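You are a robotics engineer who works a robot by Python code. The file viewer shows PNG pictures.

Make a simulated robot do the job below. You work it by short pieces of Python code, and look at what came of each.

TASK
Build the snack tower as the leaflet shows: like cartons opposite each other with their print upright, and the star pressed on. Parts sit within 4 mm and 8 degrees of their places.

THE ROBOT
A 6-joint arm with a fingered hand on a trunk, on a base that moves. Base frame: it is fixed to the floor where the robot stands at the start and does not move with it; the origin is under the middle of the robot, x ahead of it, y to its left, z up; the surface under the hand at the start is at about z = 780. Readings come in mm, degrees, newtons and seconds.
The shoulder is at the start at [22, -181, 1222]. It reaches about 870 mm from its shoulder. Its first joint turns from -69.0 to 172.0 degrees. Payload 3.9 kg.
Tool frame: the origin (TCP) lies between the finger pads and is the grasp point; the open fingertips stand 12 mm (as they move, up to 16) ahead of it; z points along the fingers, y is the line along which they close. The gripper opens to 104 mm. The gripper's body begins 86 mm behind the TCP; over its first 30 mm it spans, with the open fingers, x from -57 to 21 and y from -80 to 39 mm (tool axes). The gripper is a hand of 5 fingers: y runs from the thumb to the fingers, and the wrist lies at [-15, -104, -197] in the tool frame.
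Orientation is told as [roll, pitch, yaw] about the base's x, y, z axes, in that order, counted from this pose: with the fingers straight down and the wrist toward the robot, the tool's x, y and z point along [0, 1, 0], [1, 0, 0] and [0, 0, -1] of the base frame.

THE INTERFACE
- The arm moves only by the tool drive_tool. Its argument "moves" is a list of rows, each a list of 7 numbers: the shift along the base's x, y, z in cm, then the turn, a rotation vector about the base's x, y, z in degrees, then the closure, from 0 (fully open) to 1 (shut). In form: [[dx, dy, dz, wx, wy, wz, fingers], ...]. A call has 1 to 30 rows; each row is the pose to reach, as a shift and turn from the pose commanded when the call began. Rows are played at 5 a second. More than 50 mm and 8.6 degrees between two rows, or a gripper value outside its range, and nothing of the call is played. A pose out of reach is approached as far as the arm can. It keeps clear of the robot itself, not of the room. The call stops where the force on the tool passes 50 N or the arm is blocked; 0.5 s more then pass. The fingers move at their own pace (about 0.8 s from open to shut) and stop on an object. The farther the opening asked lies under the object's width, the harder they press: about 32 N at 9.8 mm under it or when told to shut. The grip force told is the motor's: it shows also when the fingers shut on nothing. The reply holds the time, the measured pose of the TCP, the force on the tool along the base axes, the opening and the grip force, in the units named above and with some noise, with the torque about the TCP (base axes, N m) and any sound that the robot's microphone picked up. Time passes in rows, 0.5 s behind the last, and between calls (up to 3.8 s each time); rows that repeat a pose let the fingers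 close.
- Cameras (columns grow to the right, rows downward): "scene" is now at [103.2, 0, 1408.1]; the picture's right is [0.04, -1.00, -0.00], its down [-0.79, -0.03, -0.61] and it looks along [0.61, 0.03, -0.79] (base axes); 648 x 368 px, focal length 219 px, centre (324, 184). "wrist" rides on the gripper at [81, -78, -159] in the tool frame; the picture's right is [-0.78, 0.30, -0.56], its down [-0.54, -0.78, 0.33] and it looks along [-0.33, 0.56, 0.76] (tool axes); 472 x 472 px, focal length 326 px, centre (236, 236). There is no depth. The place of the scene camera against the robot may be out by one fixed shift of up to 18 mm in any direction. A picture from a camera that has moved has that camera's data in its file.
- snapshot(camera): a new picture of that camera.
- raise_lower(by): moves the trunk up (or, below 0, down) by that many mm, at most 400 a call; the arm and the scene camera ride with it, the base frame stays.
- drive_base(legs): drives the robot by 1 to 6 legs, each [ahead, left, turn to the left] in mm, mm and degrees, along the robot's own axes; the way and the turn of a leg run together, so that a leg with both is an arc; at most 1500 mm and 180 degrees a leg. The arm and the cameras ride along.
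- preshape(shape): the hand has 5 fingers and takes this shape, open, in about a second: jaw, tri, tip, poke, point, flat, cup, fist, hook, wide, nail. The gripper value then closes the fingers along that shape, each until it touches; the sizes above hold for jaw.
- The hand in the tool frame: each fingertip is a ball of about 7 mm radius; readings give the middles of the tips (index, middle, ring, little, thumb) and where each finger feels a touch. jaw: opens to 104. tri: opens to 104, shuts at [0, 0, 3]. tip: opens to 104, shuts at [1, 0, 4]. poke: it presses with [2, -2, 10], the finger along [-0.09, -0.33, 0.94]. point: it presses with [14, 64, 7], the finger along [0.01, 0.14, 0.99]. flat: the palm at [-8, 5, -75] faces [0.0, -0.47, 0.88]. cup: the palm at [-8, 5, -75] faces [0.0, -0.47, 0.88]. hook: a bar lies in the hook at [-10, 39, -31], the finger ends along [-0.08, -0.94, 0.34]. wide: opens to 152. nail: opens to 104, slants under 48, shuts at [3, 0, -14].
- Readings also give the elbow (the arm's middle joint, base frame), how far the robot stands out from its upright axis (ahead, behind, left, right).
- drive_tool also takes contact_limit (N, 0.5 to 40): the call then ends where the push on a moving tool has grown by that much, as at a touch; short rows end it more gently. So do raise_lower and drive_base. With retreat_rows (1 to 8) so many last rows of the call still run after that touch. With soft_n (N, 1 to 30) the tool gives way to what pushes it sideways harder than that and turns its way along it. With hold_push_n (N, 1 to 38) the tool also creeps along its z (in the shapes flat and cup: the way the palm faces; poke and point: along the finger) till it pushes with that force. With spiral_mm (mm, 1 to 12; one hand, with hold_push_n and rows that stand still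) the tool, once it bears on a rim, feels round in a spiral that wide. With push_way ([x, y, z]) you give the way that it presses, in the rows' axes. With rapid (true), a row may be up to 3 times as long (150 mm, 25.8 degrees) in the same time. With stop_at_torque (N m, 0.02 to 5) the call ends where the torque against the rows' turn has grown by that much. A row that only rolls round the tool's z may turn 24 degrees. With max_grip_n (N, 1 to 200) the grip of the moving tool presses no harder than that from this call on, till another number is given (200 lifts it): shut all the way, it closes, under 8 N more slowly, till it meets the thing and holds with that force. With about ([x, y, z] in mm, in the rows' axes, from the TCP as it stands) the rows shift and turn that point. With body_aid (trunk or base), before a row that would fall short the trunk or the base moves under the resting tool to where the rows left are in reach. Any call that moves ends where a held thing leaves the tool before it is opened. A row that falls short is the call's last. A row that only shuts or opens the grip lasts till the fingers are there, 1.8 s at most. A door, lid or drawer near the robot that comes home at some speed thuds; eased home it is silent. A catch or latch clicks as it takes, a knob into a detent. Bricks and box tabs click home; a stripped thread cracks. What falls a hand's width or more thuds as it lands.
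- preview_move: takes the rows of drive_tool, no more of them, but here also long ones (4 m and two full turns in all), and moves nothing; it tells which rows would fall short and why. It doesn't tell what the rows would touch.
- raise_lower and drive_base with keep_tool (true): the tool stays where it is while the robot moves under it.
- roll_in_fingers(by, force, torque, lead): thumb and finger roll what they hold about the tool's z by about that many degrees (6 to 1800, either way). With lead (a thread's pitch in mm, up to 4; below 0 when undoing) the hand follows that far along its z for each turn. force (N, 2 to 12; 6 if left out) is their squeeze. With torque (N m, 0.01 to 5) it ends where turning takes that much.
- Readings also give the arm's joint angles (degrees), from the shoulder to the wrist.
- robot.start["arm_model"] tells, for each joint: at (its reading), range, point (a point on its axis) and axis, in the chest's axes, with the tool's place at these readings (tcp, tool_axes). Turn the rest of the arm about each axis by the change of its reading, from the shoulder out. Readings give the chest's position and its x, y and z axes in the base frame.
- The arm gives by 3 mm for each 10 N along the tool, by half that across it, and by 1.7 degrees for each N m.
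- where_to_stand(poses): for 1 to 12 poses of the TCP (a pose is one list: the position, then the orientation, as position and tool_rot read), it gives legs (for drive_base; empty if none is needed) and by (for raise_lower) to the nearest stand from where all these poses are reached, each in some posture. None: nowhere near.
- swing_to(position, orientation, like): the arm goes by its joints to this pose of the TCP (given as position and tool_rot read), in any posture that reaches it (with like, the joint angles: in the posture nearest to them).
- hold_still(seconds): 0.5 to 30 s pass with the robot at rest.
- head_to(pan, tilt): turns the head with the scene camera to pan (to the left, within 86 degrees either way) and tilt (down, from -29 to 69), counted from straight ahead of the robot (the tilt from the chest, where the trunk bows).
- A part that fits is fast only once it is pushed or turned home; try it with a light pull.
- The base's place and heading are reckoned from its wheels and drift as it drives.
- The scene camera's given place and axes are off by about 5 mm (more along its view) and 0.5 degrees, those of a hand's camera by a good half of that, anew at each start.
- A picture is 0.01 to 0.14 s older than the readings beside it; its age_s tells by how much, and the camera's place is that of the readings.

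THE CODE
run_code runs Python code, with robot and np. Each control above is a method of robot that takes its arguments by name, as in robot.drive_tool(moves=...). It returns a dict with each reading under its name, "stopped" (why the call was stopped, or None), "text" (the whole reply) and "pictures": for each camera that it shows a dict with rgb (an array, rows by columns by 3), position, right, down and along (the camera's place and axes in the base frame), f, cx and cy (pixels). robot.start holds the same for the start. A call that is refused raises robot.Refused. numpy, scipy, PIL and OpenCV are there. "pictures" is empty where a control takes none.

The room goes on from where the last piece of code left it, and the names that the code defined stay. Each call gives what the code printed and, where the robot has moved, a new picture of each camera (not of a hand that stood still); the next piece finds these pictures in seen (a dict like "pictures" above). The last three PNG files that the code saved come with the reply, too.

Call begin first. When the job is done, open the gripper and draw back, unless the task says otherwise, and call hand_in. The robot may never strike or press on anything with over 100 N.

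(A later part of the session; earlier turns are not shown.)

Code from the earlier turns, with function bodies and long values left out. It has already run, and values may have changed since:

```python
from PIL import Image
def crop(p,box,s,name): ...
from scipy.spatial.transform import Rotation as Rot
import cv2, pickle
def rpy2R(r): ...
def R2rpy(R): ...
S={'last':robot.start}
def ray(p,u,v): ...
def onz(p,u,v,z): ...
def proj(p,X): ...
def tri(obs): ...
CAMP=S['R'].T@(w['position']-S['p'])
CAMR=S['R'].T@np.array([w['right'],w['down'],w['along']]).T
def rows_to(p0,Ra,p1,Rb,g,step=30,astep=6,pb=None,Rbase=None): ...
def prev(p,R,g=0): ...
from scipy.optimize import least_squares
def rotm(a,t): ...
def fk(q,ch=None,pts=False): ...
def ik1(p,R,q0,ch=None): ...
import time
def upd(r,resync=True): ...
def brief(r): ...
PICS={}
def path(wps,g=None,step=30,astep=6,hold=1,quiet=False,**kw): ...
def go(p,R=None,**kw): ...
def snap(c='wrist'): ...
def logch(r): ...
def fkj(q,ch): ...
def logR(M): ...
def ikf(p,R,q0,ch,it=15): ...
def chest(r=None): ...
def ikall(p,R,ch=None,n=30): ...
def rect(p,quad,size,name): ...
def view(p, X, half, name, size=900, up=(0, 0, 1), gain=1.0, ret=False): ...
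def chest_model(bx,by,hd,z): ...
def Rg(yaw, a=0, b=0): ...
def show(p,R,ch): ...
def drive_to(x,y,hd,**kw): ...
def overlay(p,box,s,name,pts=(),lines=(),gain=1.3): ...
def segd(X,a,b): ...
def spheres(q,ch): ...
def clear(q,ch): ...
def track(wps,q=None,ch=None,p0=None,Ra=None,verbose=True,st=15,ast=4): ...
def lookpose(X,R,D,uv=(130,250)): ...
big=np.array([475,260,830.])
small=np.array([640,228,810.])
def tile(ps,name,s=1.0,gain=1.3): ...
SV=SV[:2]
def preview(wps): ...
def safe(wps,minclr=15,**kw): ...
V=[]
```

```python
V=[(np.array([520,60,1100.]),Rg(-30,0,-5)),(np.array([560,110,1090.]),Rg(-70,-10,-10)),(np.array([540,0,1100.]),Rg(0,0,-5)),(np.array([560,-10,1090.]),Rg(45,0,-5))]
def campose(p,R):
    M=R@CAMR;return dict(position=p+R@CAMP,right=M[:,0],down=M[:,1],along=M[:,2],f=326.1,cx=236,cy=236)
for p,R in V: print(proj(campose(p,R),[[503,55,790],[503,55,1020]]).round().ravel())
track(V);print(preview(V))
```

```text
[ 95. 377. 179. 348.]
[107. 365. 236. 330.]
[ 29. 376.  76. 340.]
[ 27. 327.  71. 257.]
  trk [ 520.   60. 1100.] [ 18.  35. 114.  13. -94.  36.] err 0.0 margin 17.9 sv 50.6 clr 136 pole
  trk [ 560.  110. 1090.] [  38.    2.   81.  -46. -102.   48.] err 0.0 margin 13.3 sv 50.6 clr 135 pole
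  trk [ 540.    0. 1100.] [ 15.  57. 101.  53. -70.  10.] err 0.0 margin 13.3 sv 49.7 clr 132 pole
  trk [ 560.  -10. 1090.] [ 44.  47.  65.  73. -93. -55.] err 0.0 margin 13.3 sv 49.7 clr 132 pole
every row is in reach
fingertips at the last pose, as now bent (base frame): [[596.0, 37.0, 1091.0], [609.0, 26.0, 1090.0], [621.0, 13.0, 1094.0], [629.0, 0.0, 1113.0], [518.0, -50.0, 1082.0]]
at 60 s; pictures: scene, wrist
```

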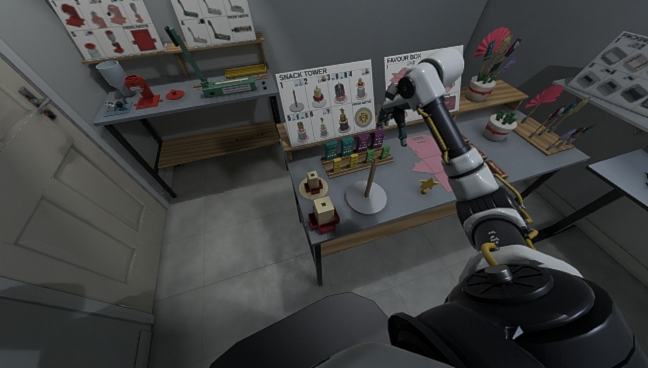

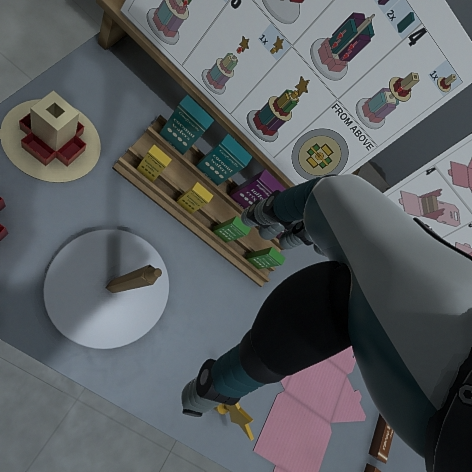

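```python
V[1]=(np.array([560,70,1090.]),Rg(-70,-10,-10))
for v in V:
    safe([v],hold=2); SV.append(snap())
tile(SV[5:7],'a.png',1.5);tile(SV[7:9],'b.png',1.5)
print([ (k,x) for k,x in SV[-1].items() if k!='rgb'])
```

```text
stop: None | p [517.6, 61.4, 1098.2] rot [-0.2, -4.9, -29.7] F [0.7, -0.8, -0.8] M [0.0, 0.01, 0.01] gap 103.5 grip 0.1 q [17.8, 34.4, 0.0, 114.7, 12.7, -95.2, 35.8]
stop: None | p [560.8, 69.8, 1088.5] rot [-10.6, -9.6, -68.1] F [0.2, -0.1, 0.0] M [-0.01, -0.05, 0.0] gap 103.5 grip 0.0 q [38.0, 7.4, 0.0, 80.6, -41.0, -101.2, 47.2]
stop: None | p [538.1, 1.7, 1101.0] rot [-0.1, -4.8, 0.3] F [0.9, -0.4, -0.5] M [0.0, 0.03, 0.05] gap 103.5 grip 0.0 q [15.0, 57.7, 0.0, 102.7, 52.7, -70.6, 11.5]
stop: None | p [559.1, -6.8, 1090.9] rot [0.0, -4.6, 44.9] F [-0.5, -0.4, 0.2] M [-0.01, 0.0, 0.0] gap 103.5 grip 0.1 q [41.7, 47.7, 0.0, 68.8, 73.6, -92.6, -52.6]
[('position', array([ 437.3,  -13.7, 1242.3])), ('right', array([ 0.72, -0.37,  0.58])), ('down', array([-0.15, -0.91, -0.39])), ('along', array([ 0.67,  0.2 , -0.71])), ('f', 326.1), ('cx', 236.0), ('cy', 236.0), ('age_s', 0.039)]
at 69 s; pictures: scene, wrist, a.png, b.png
```

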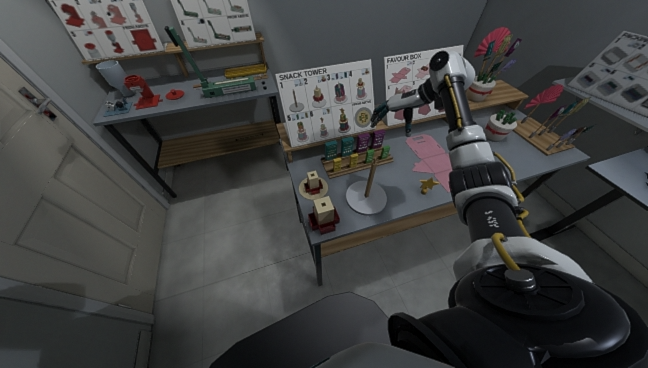

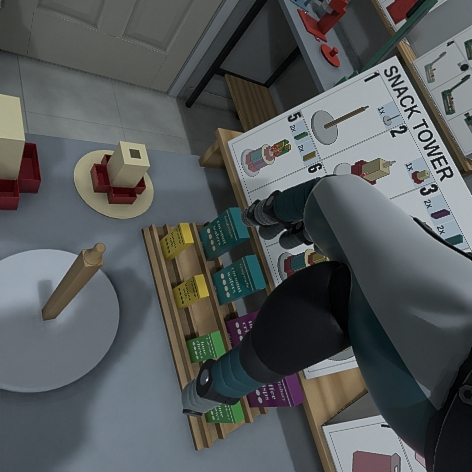

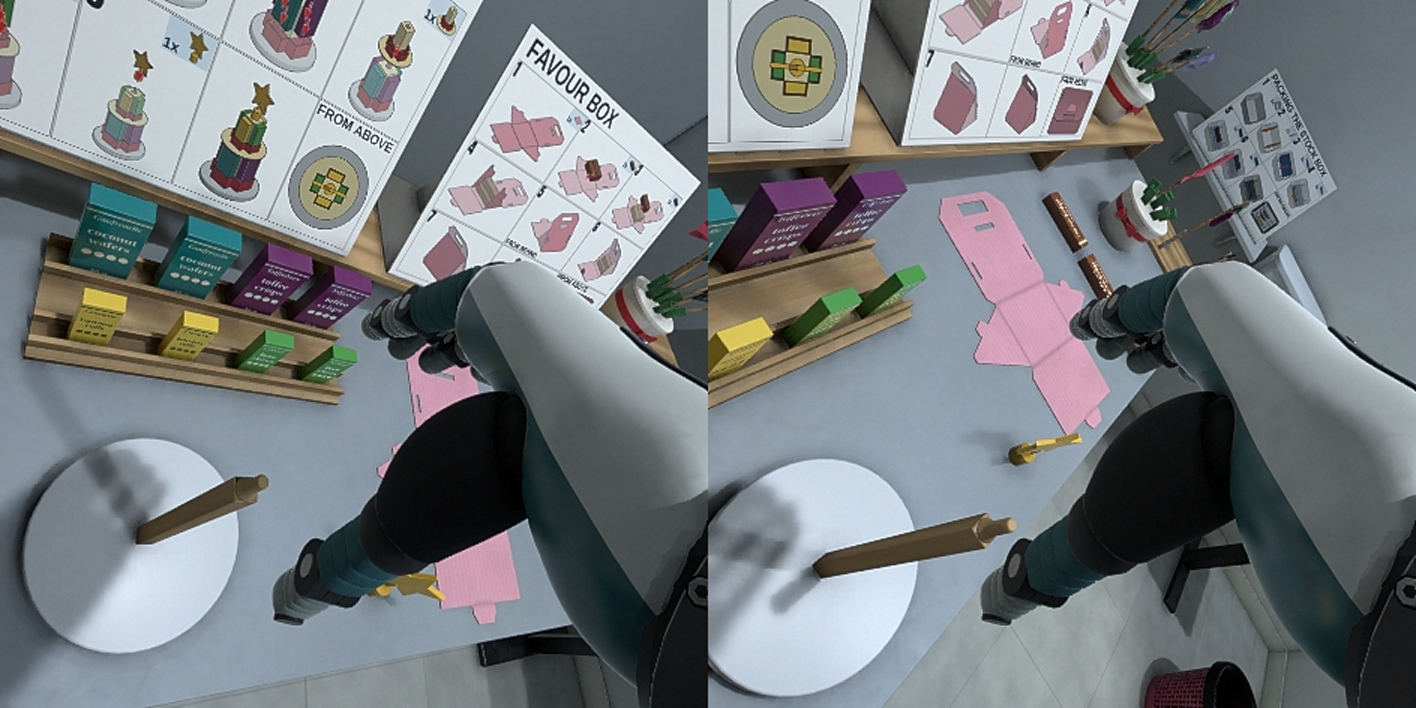

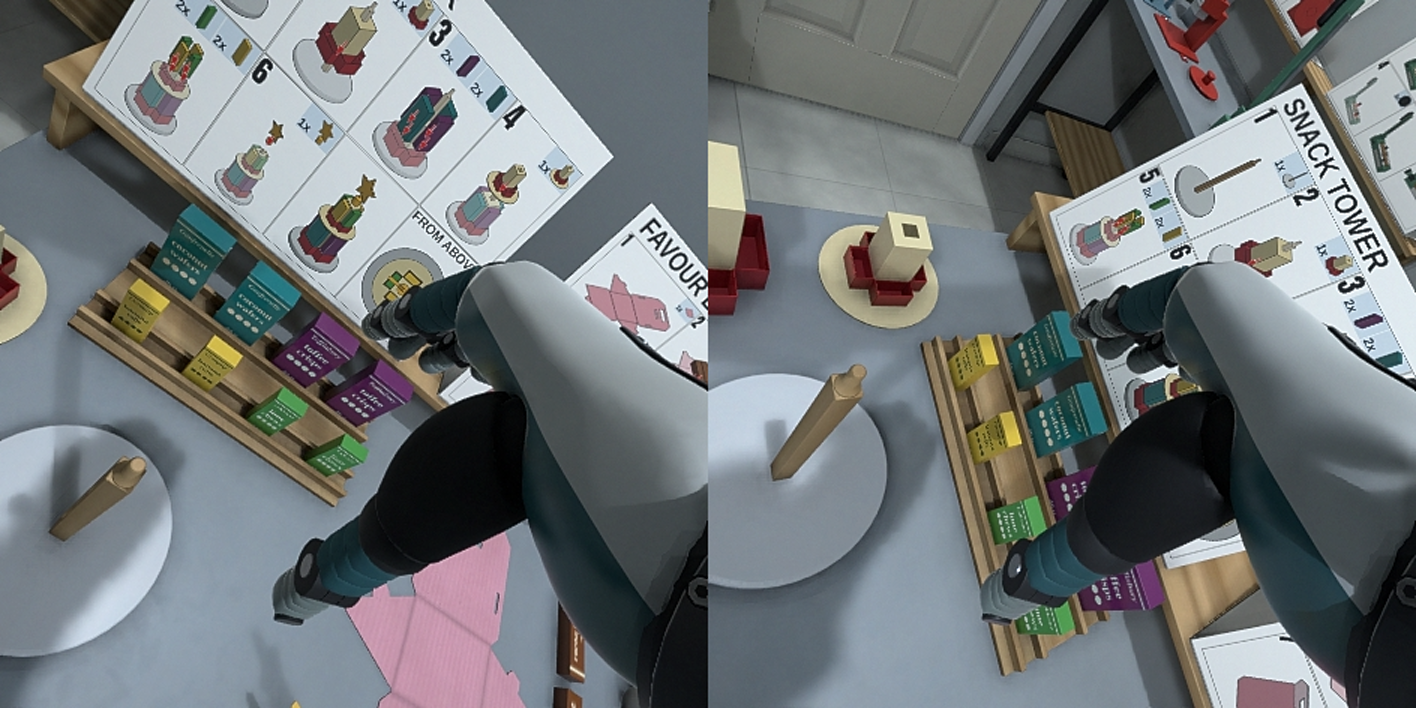

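```python
k=1/1.2
print('bighole',tri([(SV[0],122*k,407*k),(SV[1],144,286),(SV[2],194*k,343*k),(SV[3],75.6*k,308*k)]))
for a,b,c in zip([(112,345),(179,390),(130,473),(62,427)],[(114,245),(180,260),(173,324),(101,316)],[(206,280),(251,353),(178,404),(133,328)]):
    print(tri([(SV[0],a[0]*k,a[1]*k),(SV[1],*b),(SV[2],c[0]*k,c[1]*k)]))
print('smallhole',tri([(SV[0],229*k,256*k),(SV[1],163,145),(SV[3],248.6*k,320*k),(SV[4],55.5,110),(SV[8],135,154.5)]))
k=1/1.5
print('tip',tri([(SV[4],158,272),(SV[5],262*k,482*k),(SV[6],303*k,524*k),(SV[7],138*k,465*k),(SV[8],101,247)]))
crop(SV[1],(30,110,200,380),5,'a.png');crop(SV[8],(20,220,140,340),8,'b.png');crop(SV[6],(60,320,230,410),7,'c.png')
```

```text
bighole (array([495.8 , 264.83, 903.86]), [array([-1.2,  1.3]), array([-1.3, -1.9]), array([1.2, 1.4]), array([-0.4,  0. ])])
(array([525.28, 291.33, 908.65]), [array([-2.3,  1.3]), array([-1.5, -2.2]), array([1.8, 2.3])])
(array([518.31, 238.18, 913.38]), [array([-0.7,  2.2]), array([-1.3, -2.5]), array([0.5, 1.2])])
(array([464.9, 243.3, 910.9]), [array([-1.1, -0.1]), array([-1.6, -1. ]), array([1.1, 2.7])])
(array([474.26, 290.88, 883.55]), [array([-5. , -0.6]), array([-1.1, -1.2]), array([3.5, 4.2])])
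smallhole (array([663.93, 238.42, 869.24]), [array([1.1, 1. ]), array([-1.7, -1.8]), array([1.8, 0.9]), array([-2.1,  0.5]), array([-0.8,  0.4])])
tip (array([ 521.54,   58.64, 1020.88]), [array([0. , 0.7]), array([ 1.2, -2.7]), array([0.2, 0.9]), array([-3.2,  0.2]), array([0.5, 1.3])])
at 69 s; pictures: a.png, b.png, c.png
```

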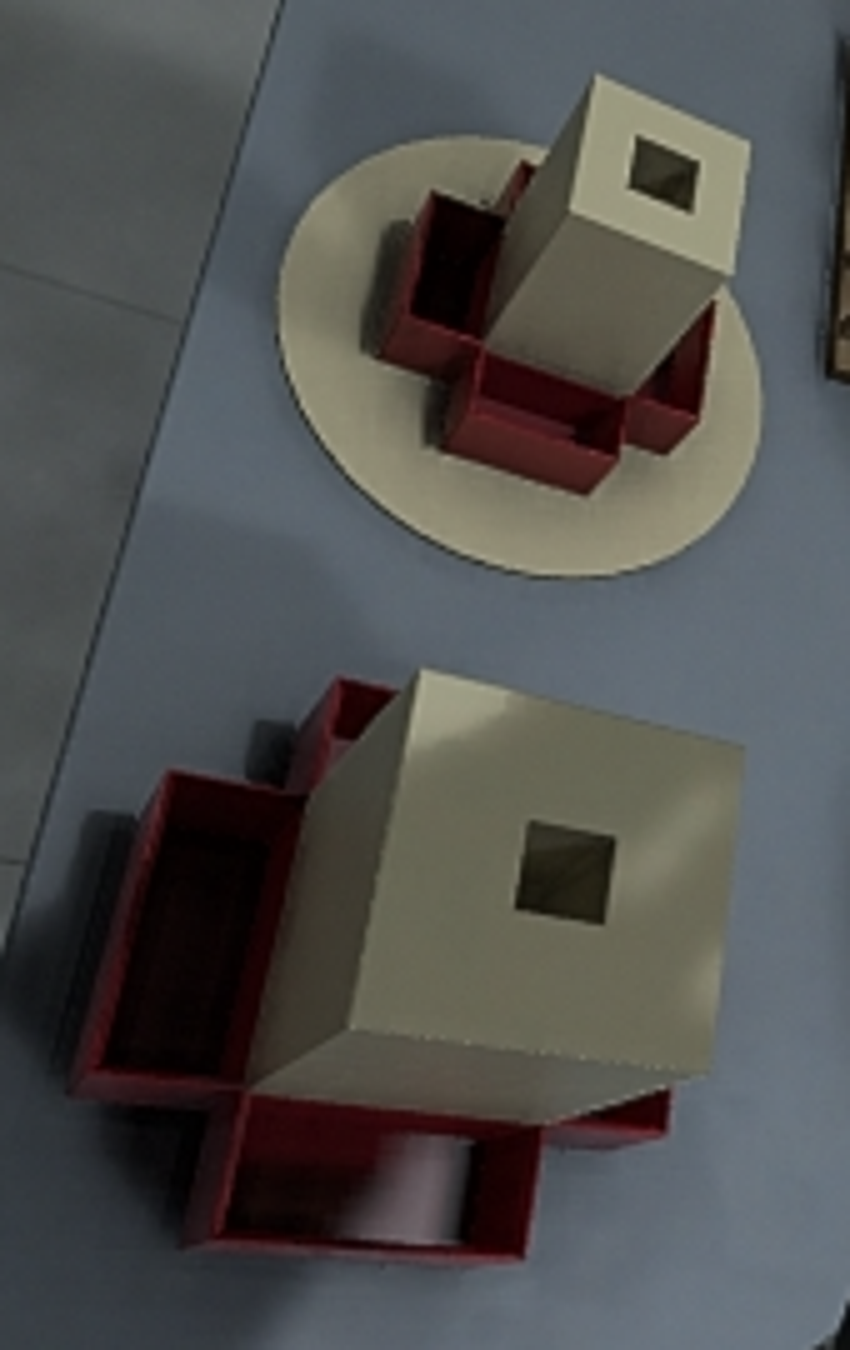

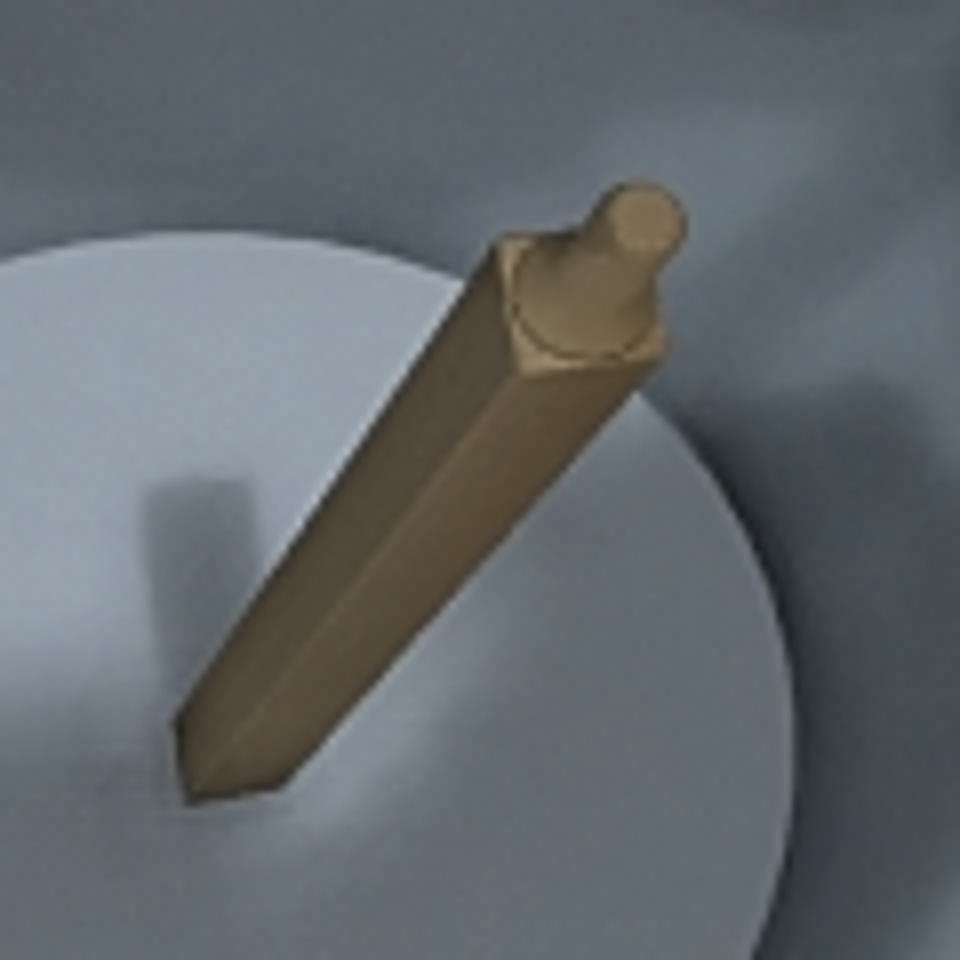

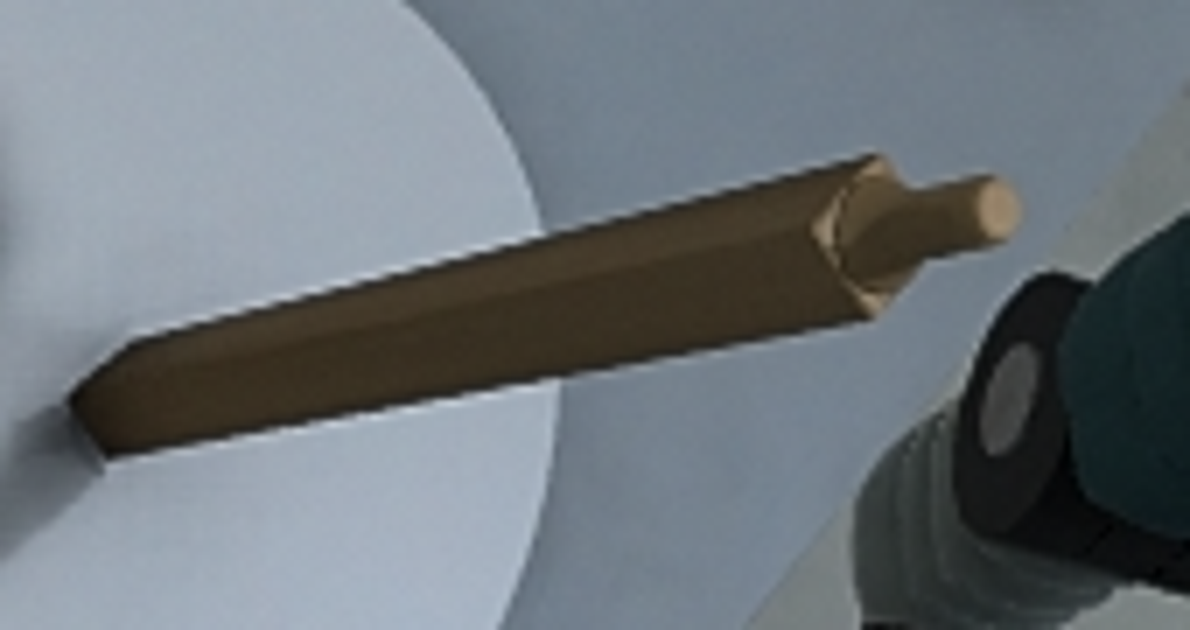

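```python
for i in range(4):
    r=robot.snapshot(camera='wrist');p=r['pictures']['wrist'];print(p['position'],p['along']*100,r.get('position'),r.get('tool_rot'))
for i in range(3):
    r=robot.hold_still(seconds=0.5);print(r['position'],r['tool_rot'],r['chest position'],r['joint angles'])
print(S['p'],R2rpy(S['R']))
st=np.stack([p['rgb'].astype(float) for p in SV+[PICS[k] for k in ['w0','w1','w2','w3','w4','w5','w6','w7','w8']]])
HM=np.zeros((472,472),np.uint8)
cv2.fillPoly(HM,[np.array([(238,212),(256,196),(275,188),(310,176),(325,171),(360,172),(420,215),(472,245),(472,472),(425,472),(380,415),(348,352),(290,378),(262,385),(240,403),(200,420),(178,415),(180,385),(205,356),(238,342),(250,318),(275,285),(315,262),(305,250),(280,253),(275,240),(255,240)])],1)
HM=cv2.dilate(HM,np.ones((7,7),np.uint8))
im=np.median(st,0).astype(np.uint8);im[HM==0]//=2;Image.fromarray(im).save('a.png')
```

```text
[ 437.3  -13.7 1242.3] [ 67.27  19.69 -71.32] None None
[ 437.3  -13.7 1242.3] [ 67.27  19.69 -71.32] None None
[ 437.3  -13.7 1242.3] [ 67.27  19.69 -71.32] None None
[ 437.3  -13.7 1242.3] [ 67.27  19.69 -71.32] None None
[559.1, -6.9, 1090.8] [0.0, -4.6, 44.9] [4.3, 474.2, 1347.9] [41.7, 47.7, 0.0, 68.8, 73.6, -92.6, -52.6]
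[559.1, -6.9, 1090.9] [0.0, -4.6, 44.9] [4.3, 474.2, 1347.9] [41.7, 47.7, 0.0, 68.8, 73.6, -92.6, -52.6]
[559.1, -6.8, 1090.8] [0.0, -4.6, 44.9] [4.3, 474.2, 1347.9] [41.7, 47.7, 0.0, 68.8, 73.6, -92.6, -52.6]
[ 560.  -10. 1090.] [-0. -5. 45.]
at 71 s; pictures: scene, wrist, a.png
```

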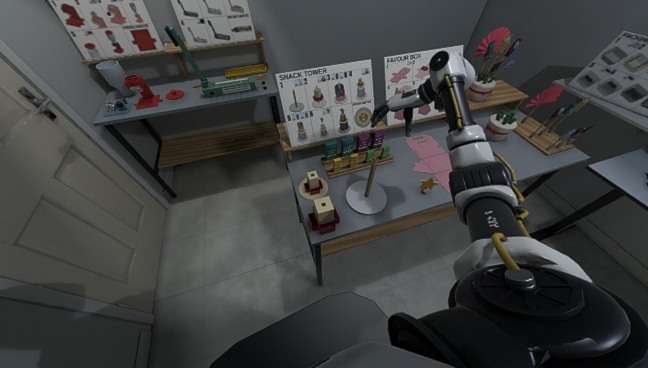

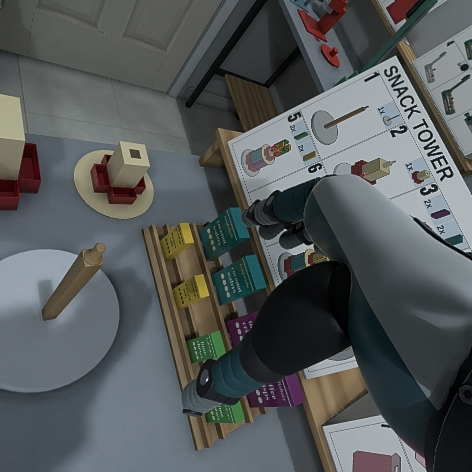

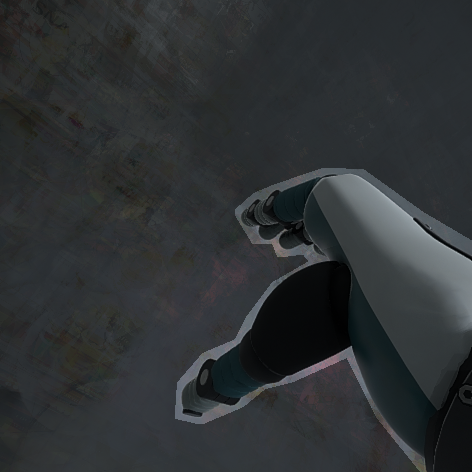

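```python
VS=SV+[PICS['w8']]
sift=cv2.SIFT_create(contrastThreshold=0.02)
def feats(p):
    g=cv2.cvtColor(cv2.resize(p['rgb'],None,fx=2,fy=2,interpolation=cv2.INTER_CUBIC),cv2.COLOR_RGB2GRAY)
    kp,d=sift.detectAndCompute(g,cv2.resize(1-HM,None,fx=2,fy=2,interpolation=cv2.INTER_NEAREST))
    return (np.array([k.pt for k in kp])+0.25)/2,d
FT=[feats(p) for p in VS]
bf=cv2.BFMatcher()
def Mof(p): return np.array([p['right'],p['down'],p['along']]).T
PAIRS=[]
for i in range(len(VS)):
    for j in range(i+1,len(VS)):
        m=[a for a,b in bf.knnMatch(FT[i][1],FT[j][1],k=2) if a.distance<0.7*b.distance]
        ok=[]
        for a in m:
            u,v=FT[i][0][a.queryIdx],FT[j][0][a.trainIdx]
            X,res=tri([(VS[i],*u),(VS[j],*v)])
            if np.abs(res).max()<5 and (X-VS[i]['position'])@VS[i]['along']>100: ok.append([*u,*v])
        if len(ok)>5: PAIRS.append((i,j,np.array(ok)))
print([(i,j,len(o)) for i,j,o in PAIRS])
def epi(x,full=False):
    dR=Rot.from_rotvec(x[:3]/57.3).as_matrix();out=[]
    for i,j,o in PAIRS:
        D=[];C=[]
        for k,uv in ((i,o[:,:2]),(j,o[:,2:])):
            n=(uv-236)/(326.1*(1+x[6]));r2=(n**2).sum(1,keepdims=True);n=n*(1+x[7]*r2)
            M=Mof(VS[k]);d=np.c_[n,np.ones(len(n))]@(M@dR).T;D.append(d/np.linalg.norm(d,axis=1,keepdims=True));C.append(VS[k]['position']+M@x[3:6])
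        b=C[1]-C[0];b/=np.linalg.norm(b)
        n0=np.cross(b,D[0]);n1=np.cross(b,D[1])
        out.append(326*(n0*D[1]).sum(1)/np.sqrt((n0**2).sum(1)+(n1**2).sum(1)))
    return out if full else np.concatenate(out)
for free in ([0,1,2,3,4,5],[0,1,2,3,4,5,6],[0,1,2,3,4,5,7],list(range(8))):
    def f(y):
        x=np.zeros(8);x[free]=y;return epi(x)
    s=least_squares(f,np.zeros(len(free)),loss='cauchy',f_scale=0.4)
    print(np.round(s.x,4).tolist(),np.median(np.abs(s.fun)),np.median(np.abs(epi(np.zeros(8)))),s.cost)
```

```text
[(0, 1, 134), (0, 2, 79), (0, 3, 7), (0, 4, 117), (0, 5, 66), (0, 7, 149), (0, 8, 73), (0, 9, 182), (1, 2, 33), (1, 3, 9), (1, 4, 69), (1, 5, 103), (1, 6, 30), (1, 7, 52), (1, 8, 15), (1, 9, 73), (2, 3, 9), (2, 7, 11), (2, 8, 13), (2, 9, 27), (3, 4, 22), (3, 5, 25), (3, 7, 16), (3, 8, 67), (3, 9, 55), (4, 5, 263), (4, 6, 21), (4, 7, 330), (4, 8, 36), (4, 9, 32), (5, 6, 73), (5, 7, 312), (5, 8, 38), (5, 9, 47), (6, 7, 24), (6, 8, 6), (7, 8, 136), (7, 9, 101), (8, 9, 158)]
[0.1335, -0.0543, -0.3753, -6.0066, 6.3217, -3.7498] 0.4284022602406376 0.9615750819017302 318.0497683480251
[0.1243, -0.0894, -0.3807, -5.8528, 6.3745, -1.4669, -0.0047] 0.4239886713793098 0.9615750819017302 317.65220737345334
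[0.128, -0.0813, -0.3729, -5.5641, 6.1649, -3.3476, 0.0028] 0.4294547545667047 0.9615750819017302 317.4039841665473
[0.1084, -0.1551, -0.3831, -5.1154, 6.2305, 0.4245, -0.0074, 0.0039] 0.42030666339371936 0.9615750819017302 316.5434430576072
at 71 s; pictures: none, as the robot has not moved
```

```python
def epi2(x,pv):
    out=[];Ms=[];Cs=[]
    for k,p in enumerate(VS):
        M=Mof(p);Ms.append(Rot.from_rotvec(pv[k,:3]/57.3).as_matrix()@M@Rot.from_rotvec(x[:3]/57.3).as_matrix());Cs.append(p['position']+M@x[3:6]+pv[k,3:])
    for i,j,o in PAIRS:
        D=[]
        for k,uv in ((i,o[:,:2]),(j,o[:,2:])):
            n=(uv-236)/(326.1*(1+x[6]));r2=(n**2).sum(1,keepdims=True);n=n*(1+x[7]*r2)
            d=np.c_[n,np.ones(len(n))]@Ms[k].T;D.append(d/np.linalg.norm(d,axis=1,keepdims=True))
        b=Cs[j]-Cs[i];b/=np.linalg.norm(b)
        n0=np.cross(b,D[0]);n1=np.cross(b,D[1])
        out.append(326*(n0*D[1]).sum(1)/np.sqrt((n0**2).sum(1)+(n1**2).sum(1)))
    return np.concatenate(out)
def f(y):
    x=y[:8];pv=y[8:].reshape(-1,6);e=epi2(x,pv)/0.25
    return np.r_[np.sign(e)*np.sqrt(2*np.log1p(e*e/2)),x/[.3,.3,.3,3,3,3,.01,.02],(pv/[.2,.2,.2,1,1,1]).ravel()]
s=least_squares(f,np.zeros(8+6*len(VS)))
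print(np.round(s.x[:8],4).tolist(),np.median(np.abs(epi2(s.x[:8],s.x[8:].reshape(-1,6)))));print(s.x[8:].reshape(-1,6))
p=dict(campose(np.zeros(3),np.eye(3)),rgb=np.median(st,0).astype(np.uint8))
overlay(p,(170,170,330,430),5,'a.png',pts=[np.array(t) for t in S['last']['fingertips']],gain=2)
```

```text
[-0.0309, -0.1717, -0.3602, -3.3925, 4.2152, -0.7722, 0.0071, -0.0058] 0.1306884212680572
[[-0.18  0.02 -0.16  0.12  0.    0.44]
 [-0.2  -0.09  0.06  0.14 -0.39  0.63]
 [-0.21 -0.11  0.01  1.21  0.74  1.22]
 [-0.33 -0.08  0.11 -0.6   0.54 -0.44]
 [-0.04 -0.47 -0.02 -2.39  0.8  -3.61]
 [-0.01 -0.02  0.1   0.67 -0.25 -0.06]
 [ 0.08 -0.05  0.07  0.55  0.32 -0.45]
 [ 0.14 -0.19  0.2  -2.76  0.33 -2.76]
 [ 0.3   0.51  0.07  1.53 -1.71  2.72]
 [ 0.05  0.56 -0.13  1.53 -0.38  2.31]]
at 71 s; pictures: a.png
```

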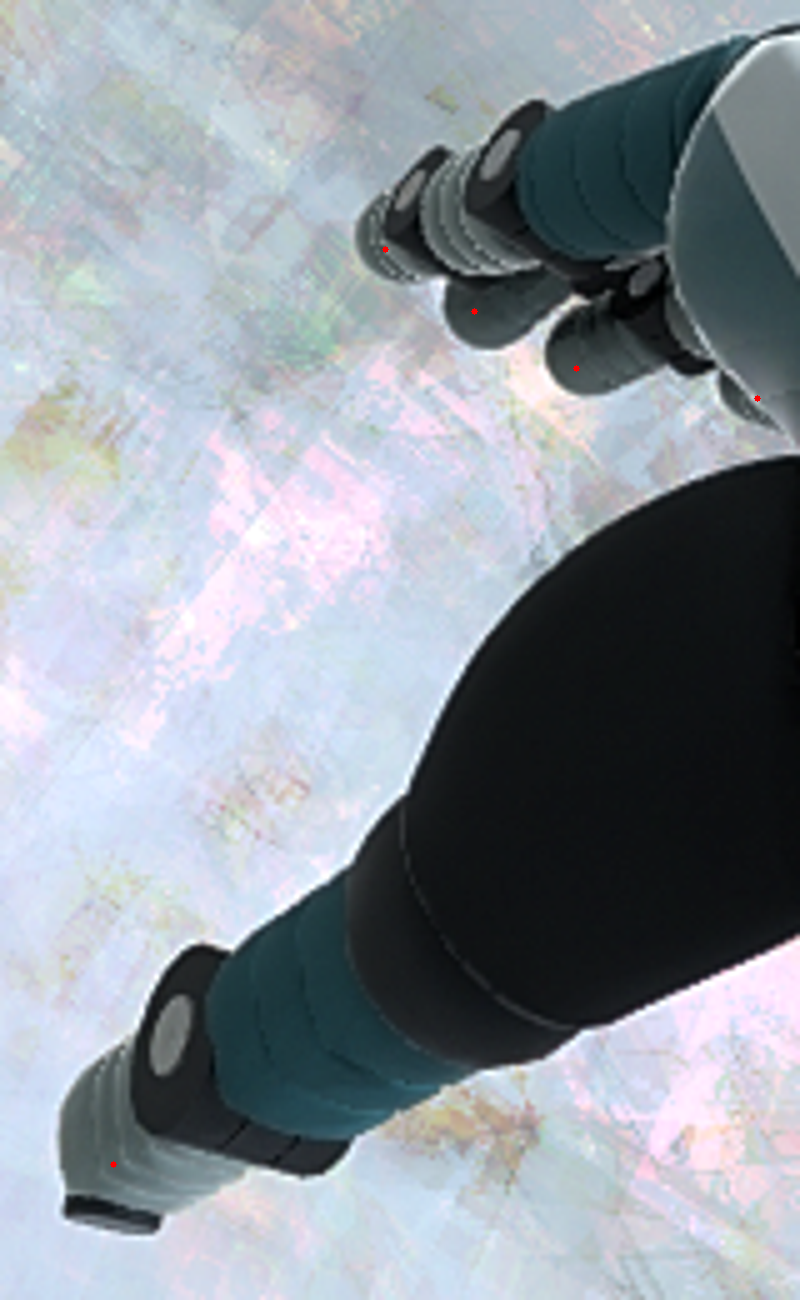

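```python
from scipy.ndimage import map_coordinates, gaussian_filter
def corr(p,x=None,pv=None):
    x=np.zeros(8) if x is None else x; pv=np.zeros(6) if pv is None else pv
    M=Mof(p);M2=Rot.from_rotvec(pv[:3]/57.3).as_matrix()@M@Rot.from_rotvec(x[:3]/57.3).as_matrix()
    o=dict(p);o.update(position=p['position']+M@x[3:6]+pv[3:],right=M2[:,0],down=M2[:,1],along=M2[:,2],f=p['f']*(1+x[6]));return o
BA=s.x.copy()
VC=[corr(p,BA[:8],BA[8:].reshape(-1,6)[k]) for k,p in enumerate(VS)]
k=1/1.2
print('bighole',tri([(VC[0],122*k,407*k),(VC[1],143.3,284.6),(VC[2],194*k,343*k),(VC[3],75.6*k,308*k)]))
print('smallhole',tri([(VC[0],229*k,256*k),(VC[1],163,145),(VC[3],248.6*k,320*k),(VC[4],55.5,110),(VC[8],135,154.5)]))
k=1/1.5
print('tip',tri([(VC[4],158,272),(VC[5],262*k,482*k),(VC[6],202.3,349.9),(VC[7],138*k,465*k),(VC[8],100.6,247.4)]))
c1=lambda u,v,z:onz(VC[1],30+u/5,110+v/5,z)
for z,L in [(900,[(421,669),(745,748),(710,1075),(352,1028),(528,820),(616,838),(606,925),(516,908)]),(810,[(168,771),(305,795),(247,1090),(93,1070),(222,1238),(526,1255),(540,1125)]),(780,[(72,1097),(185,1245)]),(866,[(597,75),(750,145),(733,275),(571,210)]),(802,[(432,192),(405,313),(485,343),(472,398),(620,455)]),(782,[(280,290),(570,575),(762,400),(470,135)])]:
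    print(z,[np.round(c1(u,v,z)[:2],1).tolist() for u,v in L])
c8=lambda u,v,z:onz(VC[8],20+u/8,220+v/8,z)
print([np.round(c8(u,v,1000)[:2],1).tolist() for u,v in [(500,237),(523,375),(665,358)]],[np.round(c8(u,v,788)[:2],1).tolist() for u,v in [(175,722),(187,803),(280,790),(200,230),(795,740)]])
```

```text
bighole (array([493.86, 261.88, 891.14]), [array([ 0., -0.]), array([0.2, 0.7]), array([ 0.4, -0.5]), array([ 0. , -0.1])])
smallhole (array([660.25, 237.62, 863.1 ]), [array([0.6, 0.8]), array([-0.4,  0.2]), array([ 0.6, -1.3]), array([0.2, 0.2]), array([-0.1,  0.3])])
tip (array([ 518.29,   58.47, 1010.85]), [array([ 1. , -0.4]), array([ 0.5, -0.1]), array([-0.1,  0.1]), array([-0.2, -1.7]), array([-2.5,  0.7])])
900 [[523.0, 289.9], [516.9, 234.3], [461.2, 240.2], [467.2, 295.5], [500.3, 271.7], [498.7, 257.1], [484.3, 258.3], [486.1, 272.8]]
810 [[528.4, 313.7], [526.3, 288.7], [468.8, 293.4], [472.1, 319.1], [442.9, 294.8], [437.6, 239.3], [462.3, 237.7]]
780 [[470.8, 319.2], [443.1, 296.4]]
866 [[678.8, 254.6], [674.2, 218.0], [637.7, 222.0], [641.9, 258.8]]
802 [[682.5, 272.7], [647.0, 276.3], [644.3, 257.5], [628.7, 259.6], [622.4, 223.0]]
782 [[657.1, 300.8], [597.0, 227.4], [660.5, 175.1], [718.1, 259.8]]
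[[511.1, 62.9], [509.6, 49.6], [522.1, 48.5]] [[513.1, 66.7], [512.0, 54.3], [524.2, 52.3], [533.7, 143.7], [600.2, 36.1]]
at 71 s; pictures: none, as the robot has not moved
```

```python
def Rz_(d): return rotm([0,0,1],np.radians(d))
def boxsegs(x0,x1,y0,y1,z0,z1,parts='tvb'):
    c=[(x0,y0),(x1,y0),(x1,y1),(x0,y1)];L=[]
    for i in range(4):
        a,b=c[i],c[(i+1)%4]
        if 't' in parts:L.append([(*a,z1),(*b,z1)])
        if 'b' in parts:L.append([(*a,z0),(*b,z0)])
        if 'v' in parts:L.append([(*a,z0),(*a,z1)])
    return L
def circ(r,z,n=60):
    a=np.linspace(0,2*np.pi,n+1);r=r/np.cos(np.pi/n*0.8);P=np.c_[r*np.cos(a),r*np.sin(a),np.full(n+1,z)];return [[P[i],P[i+1]] for i in range(n)]
def m_tier(d):
    w=d['w']/2;h=d['h'];ho=d['hole']/2;pw=d['pw']/2;pd=d['pd'];ph=d['ph'];zb=d.get('t',0)
    L=boxsegs(-w,w,-w,w,ph,h,'tv')+boxsegs(-ho,ho,-ho,ho,0,h,'t');B=[(-w,w,-w,w,0,h),(-pd,pd,-pw,pw,0,ph),(-pw,pw,-pd,pd,0,ph)]
    one=np.array([[(w,-pw,ph),(pd,-pw,ph)],[(pd,-pw,ph),(pd,pw,ph)],[(pd,pw,ph),(w,pw,ph)],[(w,-pw,zb),(pd,-pw,zb)],[(pd,-pw,zb),(pd,pw,zb)],[(pd,pw,zb),(w,pw,zb)],[(pd,pw,zb),(pd,pw,ph)],[(pd,-pw,zb),(pd,-pw,ph)],[(w,-w,ph),(w,w,ph)]])
    L=np.array(L,float)
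    for k in range(4): L=np.concatenate([L,one@Rz_(90*k).T])
    if 'R' in d: L=np.concatenate([L,circ(d['R'],d['t'])])
    return L,B
def m_pole(d):
    s=d['s']/2
    return np.array(boxsegs(-s,s,-s,s,d['t'],d['H'])+circ(d['R'],d['t'])+circ(d['r'],d['Ht'],12),float),[(-s,s,-s,s,0,d['H']),(-3,3,-3,3,0,d['Ht']-1)]
def m_carton(d):
    t,w,h=d['t']/2,d['w']/2,d['h']   # origin: middle of top face; x: thickness, y: width
    return np.array(boxsegs(-t,t,-w,w,-h*d.get('vis',0.7),0,'tv' if d.get('vis',0.7)<1 else 'tvb'),float),[(-t,t,-w,w,-h,0)]
DIM={'big':dict(w=56,h=111,hole=14.5,pw=55,pd=53,ph=30),'small':dict(w=36.5,h=84,hole=14.5,pw=36,pd=36,ph=22,R=62,t=2),
     'pole':dict(s=13,H=212,Ht=231,r=3,R=85,t=8),'L':dict(w=50,t=22,h=108),'S':dict(w=30,t=15,h=80)}
MOD={'big':m_tier,'small':m_tier,'pole':m_pole,'L':m_carton,'S':m_carton}
def objR(o): return o.get('R0',np.eye(3))@Rz_(o['yaw'])@Rot.from_rotvec(np.radians([o.get('rx',0),o.get('ry',0),0])).as_matrix()
def objp(o): return np.array([o['x'],o['y'],o['z']],float)
def geom(o,dim=None):
    L,B=MOD[o['m']]((DIM if dim is None else dim)[o['m']]);R=objR(o);t=objp(o)
    return L@R.T+t,[(R,t,b) for b in B]
def hidden(X,C,boxes):
    h=np.zeros(len(X),bool)
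    for R,t,b in boxes:
        x=(X-t)@R;c=(C-t)@R;d=c-x;d[np.abs(d)<1e-9]=1e-9
        lo=np.array(b[0::2])+.25;hi=np.array(b[1::2])-.25
        t0=(lo-x)/d;t1=(hi-x)/d
        a=np.minimum(t0,t1).max(1);e=np.maximum(t0,t1).min(1)
        h|=(a<e)&(e>0)&(a<1)
    return h
def samples(p,L,boxes,mask,sp=4):
    I=[];T=[]
    z=(L-p['position'])@p['along'];uv=proj(p,L);ln=np.linalg.norm(uv[:,1]-uv[:,0],axis=1)
    for i in range(len(L)):
        if z[i].min()<30 or ln[i]<1.5 or ln[i]>2000: continue
        n=max(1,int((ln[i]-2)/sp));I+=[i]*n;T+=list((np.arange(n)+.75)/(n+.5))
    I=np.array(I,int);T=np.array(T)
    if len(I)==0:return I,T,None,None
    X=L[I,0]+(L[I,1]-L[I,0])*T[:,None];u=proj(p,X);H,W=p['rgb'].shape[:2]
    ok=(u[:,0]>4)&(u[:,0]<W-4)&(u[:,1]>4)&(u[:,1]<H-4)&~hidden(X,p['position'],boxes)
    if mask is not None: ok[ok]&=mask[u[ok,1].astype(int),u[ok,0].astype(int)]==0
    d=(uv[:,1]-uv[:,0])/np.maximum(ln,1e-6)[:,None];n=np.c_[-d[:,1],d[:,0]][I]
    return I[ok],T[ok],u[ok],n[ok]
def findedge(p,u,n,rng,thr=5):
    if 'sm' not in p: p['sm']=gaussian_filter(p['rgb'].astype(np.float32),(0.5,0.5,0))
    s=np.arange(-rng-1,rng+1.01,0.25);tg=np.c_[n[:,1],-n[:,0]]
    P=u[:,None,None]+s[None,:,None,None]*n[:,None,None]+np.array([-1.5,0,1.5])[None,None,:,None]*tg[:,None,None]-0.5
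    v=np.stack([map_coordinates(p['sm'][...,c],[P[...,1],P[...,0]],order=1,mode='nearest') for c in range(3)],-1).mean(2)
    g=np.linalg.norm(v[:,4:]-v[:,:-4],axis=2);ss=s[2:-2]
    g=gaussian_filter(g,(0,1.2))
    pk=(g[:,1:-1]>=g[:,:-2])&(g[:,1:-1]>=g[:,2:]);sc=np.where(pk,np.minimum(g[:,1:-1],60)**0.7*np.exp(-0.5*(ss[1:-1]/(0.8*rng))**2),0)
    k=sc.argmax(1)+1;r=np.arange(len(u));a,b,c=g[r,k-1],g[r,k],g[r,k+1]
    off=ss[k]+0.25*np.clip(0.5*(a-c)/(a-2*b+c-1e-9),-1,1)
    ok=(sc.max(1)>0)&(b>thr)
    return u+off[:,None]*n,ok,np.minimum(b/20,1)**.5
def draw(p,objs,box,s,name,mask=None,gain=1.4,ret=False):
    im=np.array(Image.fromarray(np.clip(p['rgb']*float(gain),0,255).astype(np.uint8)).crop(box).resize((int((box[2]-box[0])*s),int((box[3]-box[1])*s)),Image.BICUBIC))
    G=[geom(o) for o in objs];boxes=sum([g[1] for g in G],[])
    for L,_ in G:
        I,T,u,n=samples(p,L,boxes,mask,sp=2.5)
        if len(I):
            for a in (u-box[:2])*s: cv2.circle(im,(int(a[0]),int(a[1])),1,(0,255,255),-1)
    if name: Image.fromarray(im).save(name)
    return im
OB={'big':dict(m='big',x=493.9,y=261.9,z=780,yaw=-6),'small':dict(m='small',x=660.3,y=237.6,z=780,yaw=-6.5),'pole':dict(m='pole',x=518,y=59,z=780,yaw=-6)}
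k=1/1.5
for nm,a,b in [('L0',(121,204),(212,222)),('L1',(212,230),(276,280)),('L2',(290,263),(336,336)),('L3',(353,283),(392,380)),('S0',(105,298),(150,295)),('S1',(201,321),(227,353)),('S2',(279,340),(293,401)),('S3',(345,355),(353,449))]:
    X,res=tri([(VC[5],a[0]*k,a[1]*k),(VC[7],b[0]*k,b[1]*k)]);print(nm,X,res)
    OB[nm]=dict(m=nm[0],x=X[0],y=X[1],z=X[2],yaw=-6)
Image.fromarray(np.hstack([draw(VC[i],OB.values(),(0,100,300,450),2.5,None,HM) for i in (1,5)])).save('a.png')
```

```text
L0 [775.24 101.83 895.17] [array([ 1.5, -2.5]), array([-2.1,  1.5])]
L1 [775.89  22.27 886.24] [array([ 0., -0.]), array([-0. ,  0.1])]
L2 [755.43 -55.66 892.33] [array([ 0.2, -0.3]), array([-0.2,  0.2])]
L3 [ 743.17 -127.19  900.36] [array([ 0.2, -0.4]), array([-0.4,  0.3])]
S0 [700.33 106.76 858.92] [array([-0.3,  0.6]), array([ 0.5, -0.3])]
S1 [697.2   23.45 850.43] [array([-0. ,  0.1]), array([ 0.1, -0. ])]
S2 [682.54 -50.38 862.71] [array([ 0.2, -0.4]), array([-0.4,  0.3])]
S3 [ 672.22 -126.69  865.54] [array([-0.1,  0.3]), array([ 0.3, -0.2])]
at 71 s; pictures: a.png
```

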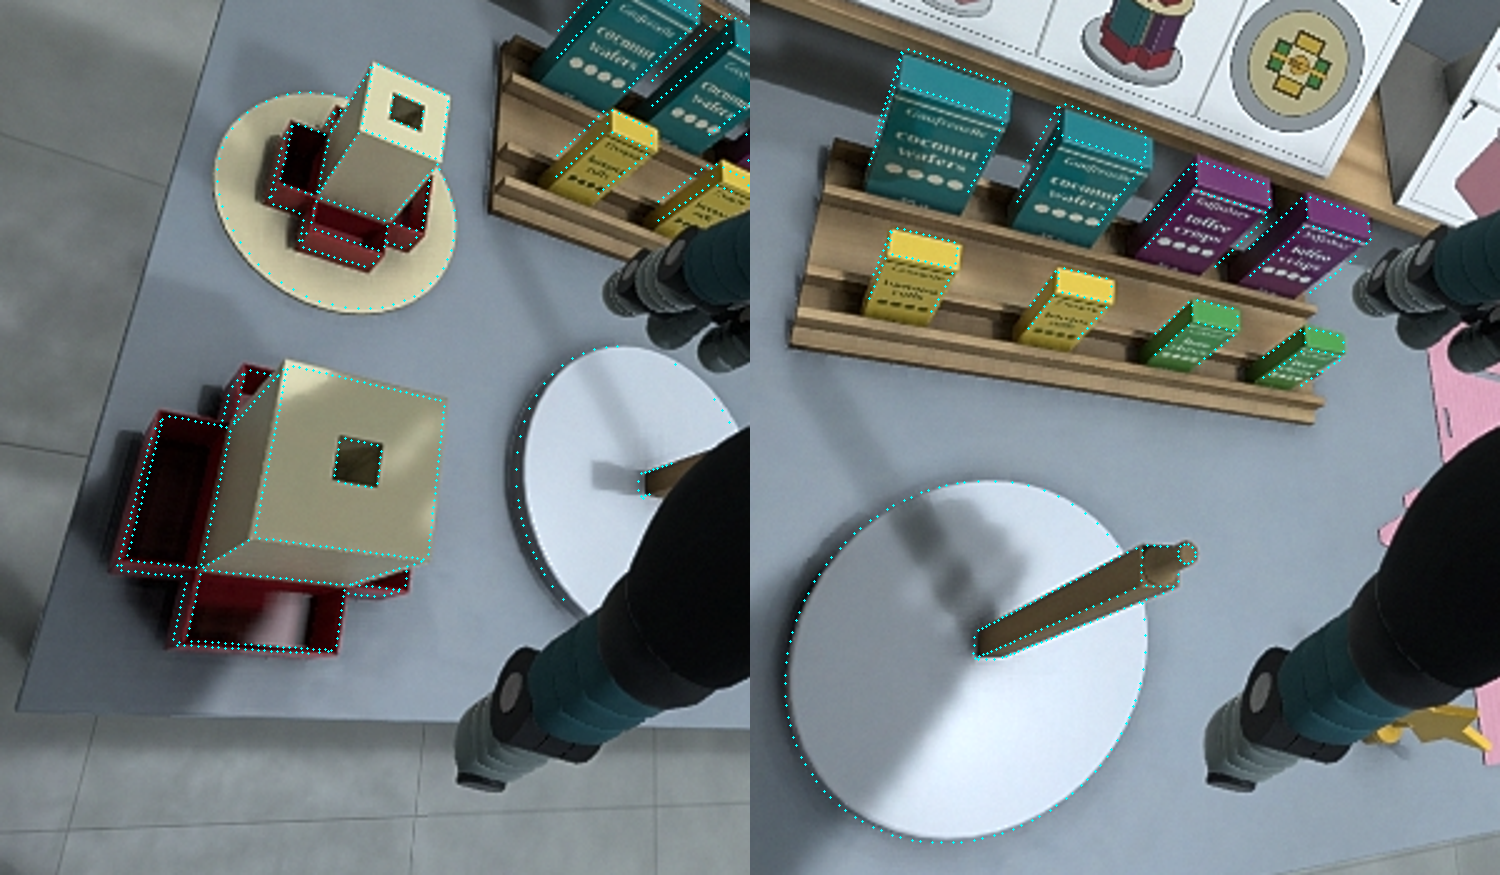

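```python
import copy
for nm,a,b in [('L0',(121,204),(212,222)),('L1',(212,230),(276,280)),('L2',(290,263),(336,336)),('L3',(353,283),(392,380)),('S0',(105,298),(150,295)),('S1',(201,321),(227,353)),('S2',(279,340),(293,401)),('S3',(345,355),(353,449))]:
    z=894 if nm[0]=='L' else 862
    X=(onz(VC[5],a[0]/1.5,a[1]/1.5,z)+onz(VC[7],b[0]/1.5,b[1]/1.5,z))/2;OB[nm].update(x=X[0],y=X[1],z=z)
def rob(e,s): e=e/s;return np.sign(e)*np.sqrt(2*np.log1p(e*e/2))
def bigfit(rngs):
    global BA
    names=list(OB)
    P=[('o',n,k) for n in names for k in ('x','y','yaw')]+[('d',m,k) for m in DIM for k in DIM[m] if (m,k) not in [('L','h'),('S','h'),('small','t')]]+[('z',g,None) for g in ('T','L','S')]
    def setp(y):
        for (t,a,b),v in zip(P,y):
            if t=='o':OB[a][b]=v
            elif t=='d':DIM[a][b]=v
            else:
                for n in names:
                    if (a=='T' and n in('big','small','pole')) or (OB[n]['m']==a):OB[n]['z']=v
    y0=np.array([OB[a][b] if t=='o' else DIM[a][b] if t=='d' else OB[{'T':'big','L':'L0','S':'S0'}[a]]['z'] for t,a,b in P],float)
    for rng in rngs:
        G=[geom(OB[n]) for n in names];L=np.concatenate([g[0] for g in G]);boxes=sum([g[1] for g in G],[]);ob=[]
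        for k,p in enumerate(VS):
            pc=corr(p,BA[:8],BA[8:].reshape(-1,6)[k]);I,T,u,n=samples(pc,L,boxes,HM);m,ok,w=findedge(p,u,n,rng);ob.append((I[ok],T[ok],m[ok],n[ok],w[ok]))
        def f(z,raw=False):
            setp(z[:len(P)]);b=z[len(P):];x=b[:8].copy();x[7]=0;pv=b[8:].reshape(-1,6)
            L=np.concatenate([geom(OB[n])[0] for n in names]);E=[]
            for k,(I,T,m,n,w) in enumerate(ob):
                X=L[I,0]+(L[I,1]-L[I,0])*T[:,None];E.append(((proj(corr(VS[k],x,pv[k]),X)-m)*n).sum(1)*w)
            if raw:return E
            return np.r_[0.5*rob(np.concatenate(E),0.12*rng+0.1),0.6*rob(epi2(x,pv),.25),b[:8]/[.3,.3,.3,2,2,2,.002,.02],(pv/[.25,.25,.25,1.5,1.5,1.5]).ravel(),(z[:len(P)]-y0)/10]
        s=least_squares(f,np.r_[y0,BA],max_nfev=12);y0=s.x[:len(P)];BA=s.x[len(P):];E=f(s.x,True)
        print(rng,[round(float(np.median(np.abs(e))),2) for e in E])
t0=time.time();bigfit([4,3,2,1.5]);print(time.time()-t0)
def pr(d): return {k:(round(float(v),2) if np.isscalar(v) and not isinstance(v,str) else v) for k,v in d.items() if k not in('R0','m')}
for n in OB: print(n,pr(OB[n]))
for n in DIM: print(n,pr(DIM[n]))
print(BA[:8].round(3).tolist());print(BA[8:].reshape(-1,6))
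VC=[corr(p,BA[:8],BA[8:].reshape(-1,6)[k]) for k,p in enumerate(VS)]
draw(VC[1],OB.values(),(30,110,200,380),5,'a.png',HM);draw(VC[5],OB.values(),(0,100,280,450),4,'b.png',HM);
```

```text
4 [0.2, 0.19, 0.2, 0.28, 0.18, 0.16, 0.17, 0.21, 0.26, 0.23]
3 [0.15, 0.17, 0.19, 0.17, 0.13, 0.13, 0.15, 0.15, 0.19, 0.18]
2 [0.13, 0.15, 0.15, 0.13, 0.12, 0.12, 0.13, 0.14, 0.14, 0.15]
1.5 [0.11, 0.14, 0.12, 0.13, 0.12, 0.11, 0.12, 0.14, 0.13, 0.14]
59.19666767120361
big {'x': 495.13, 'y': 263.41, 'z': 781.48, 'yaw': -6.31}
small {'x': 661.47, 'y': 237.98, 'z': 781.48, 'yaw': -6.64}
pole {'x': 519.27, 'y': 58.42, 'z': 781.48, 'yaw': -5.52}
L0 {'x': 777.19, 'y': 99.6, 'z': 895.61, 'yaw': -4.83}
L1 {'x': 770.05, 'y': 20.45, 'z': 895.61, 'yaw': -5.25}
L2 {'x': 762.87, 'y': -58.81, 'z': 895.61, 'yaw': -5.11}
L3 {'x': 755.66, 'y': -137.57, 'z': 895.61, 'yaw': -5.04}
S0 {'x': 697.9, 'y': 106.89, 'z': 867.94, 'yaw': -5.25}
S1 {'x': 690.73, 'y': 27.81, 'z': 867.94, 'yaw': -5.25}
S2 {'x': 683.58, 'y': -51.29, 'z': 867.94, 'yaw': -4.92}
S3 {'x': 676.4, 'y': -130.46, 'z': 867.94, 'yaw': -4.99}
big {'w': 57.79, 'h': 116.28, 'hole': 15.01, 'pw': 56.84, 'pd': 54.57, 'ph': 34.77}
small {'w': 38.0, 'h': 86.39, 'hole': 14.83, 'pw': 36.75, 'pd': 37.58, 'ph': 25.31, 'R': 63.46, 't': 2.0}
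pole {'s': 13.3, 'H': 213.72, 'Ht': 235.14, 'r': 3.27, 'R': 83.91, 't': 14.39}
L {'w': 51.27, 't': 21.9, 'h': 108.0}
S {'w': 31.3, 't': 14.71, 'h': 80.0}
[-0.057, -0.038, -0.305, -1.423, 1.47, -2.103, 0.001, -0.0]
[[-0.13 -0.02 -0.11 -0.01 -0.1  -0.14]
 [-0.06 -0.07  0.07  0.24 -0.32  0.35]
 [-0.06 -0.06 -0.01  0.77 -0.4   1.01]
 [-0.23 -0.1  -0.03 -0.01  0.95  0.07]
 [ 0.05 -0.06 -0.01 -0.87 -0.06 -0.54]
 [-0.01 -0.03  0.12  0.6  -0.16  0.13]
 [ 0.06  0.01  0.    0.66  0.6   0.23]
 [ 0.06 -0.02  0.14 -1.62  0.97 -1.43]
 [ 0.1   0.16  0.03 -0.21 -1.3   0.59]
 [ 0.01  0.16 -0.02  0.5  -0.18 -0.3 ]]
at 71 s; pictures: a.png, b.png
```

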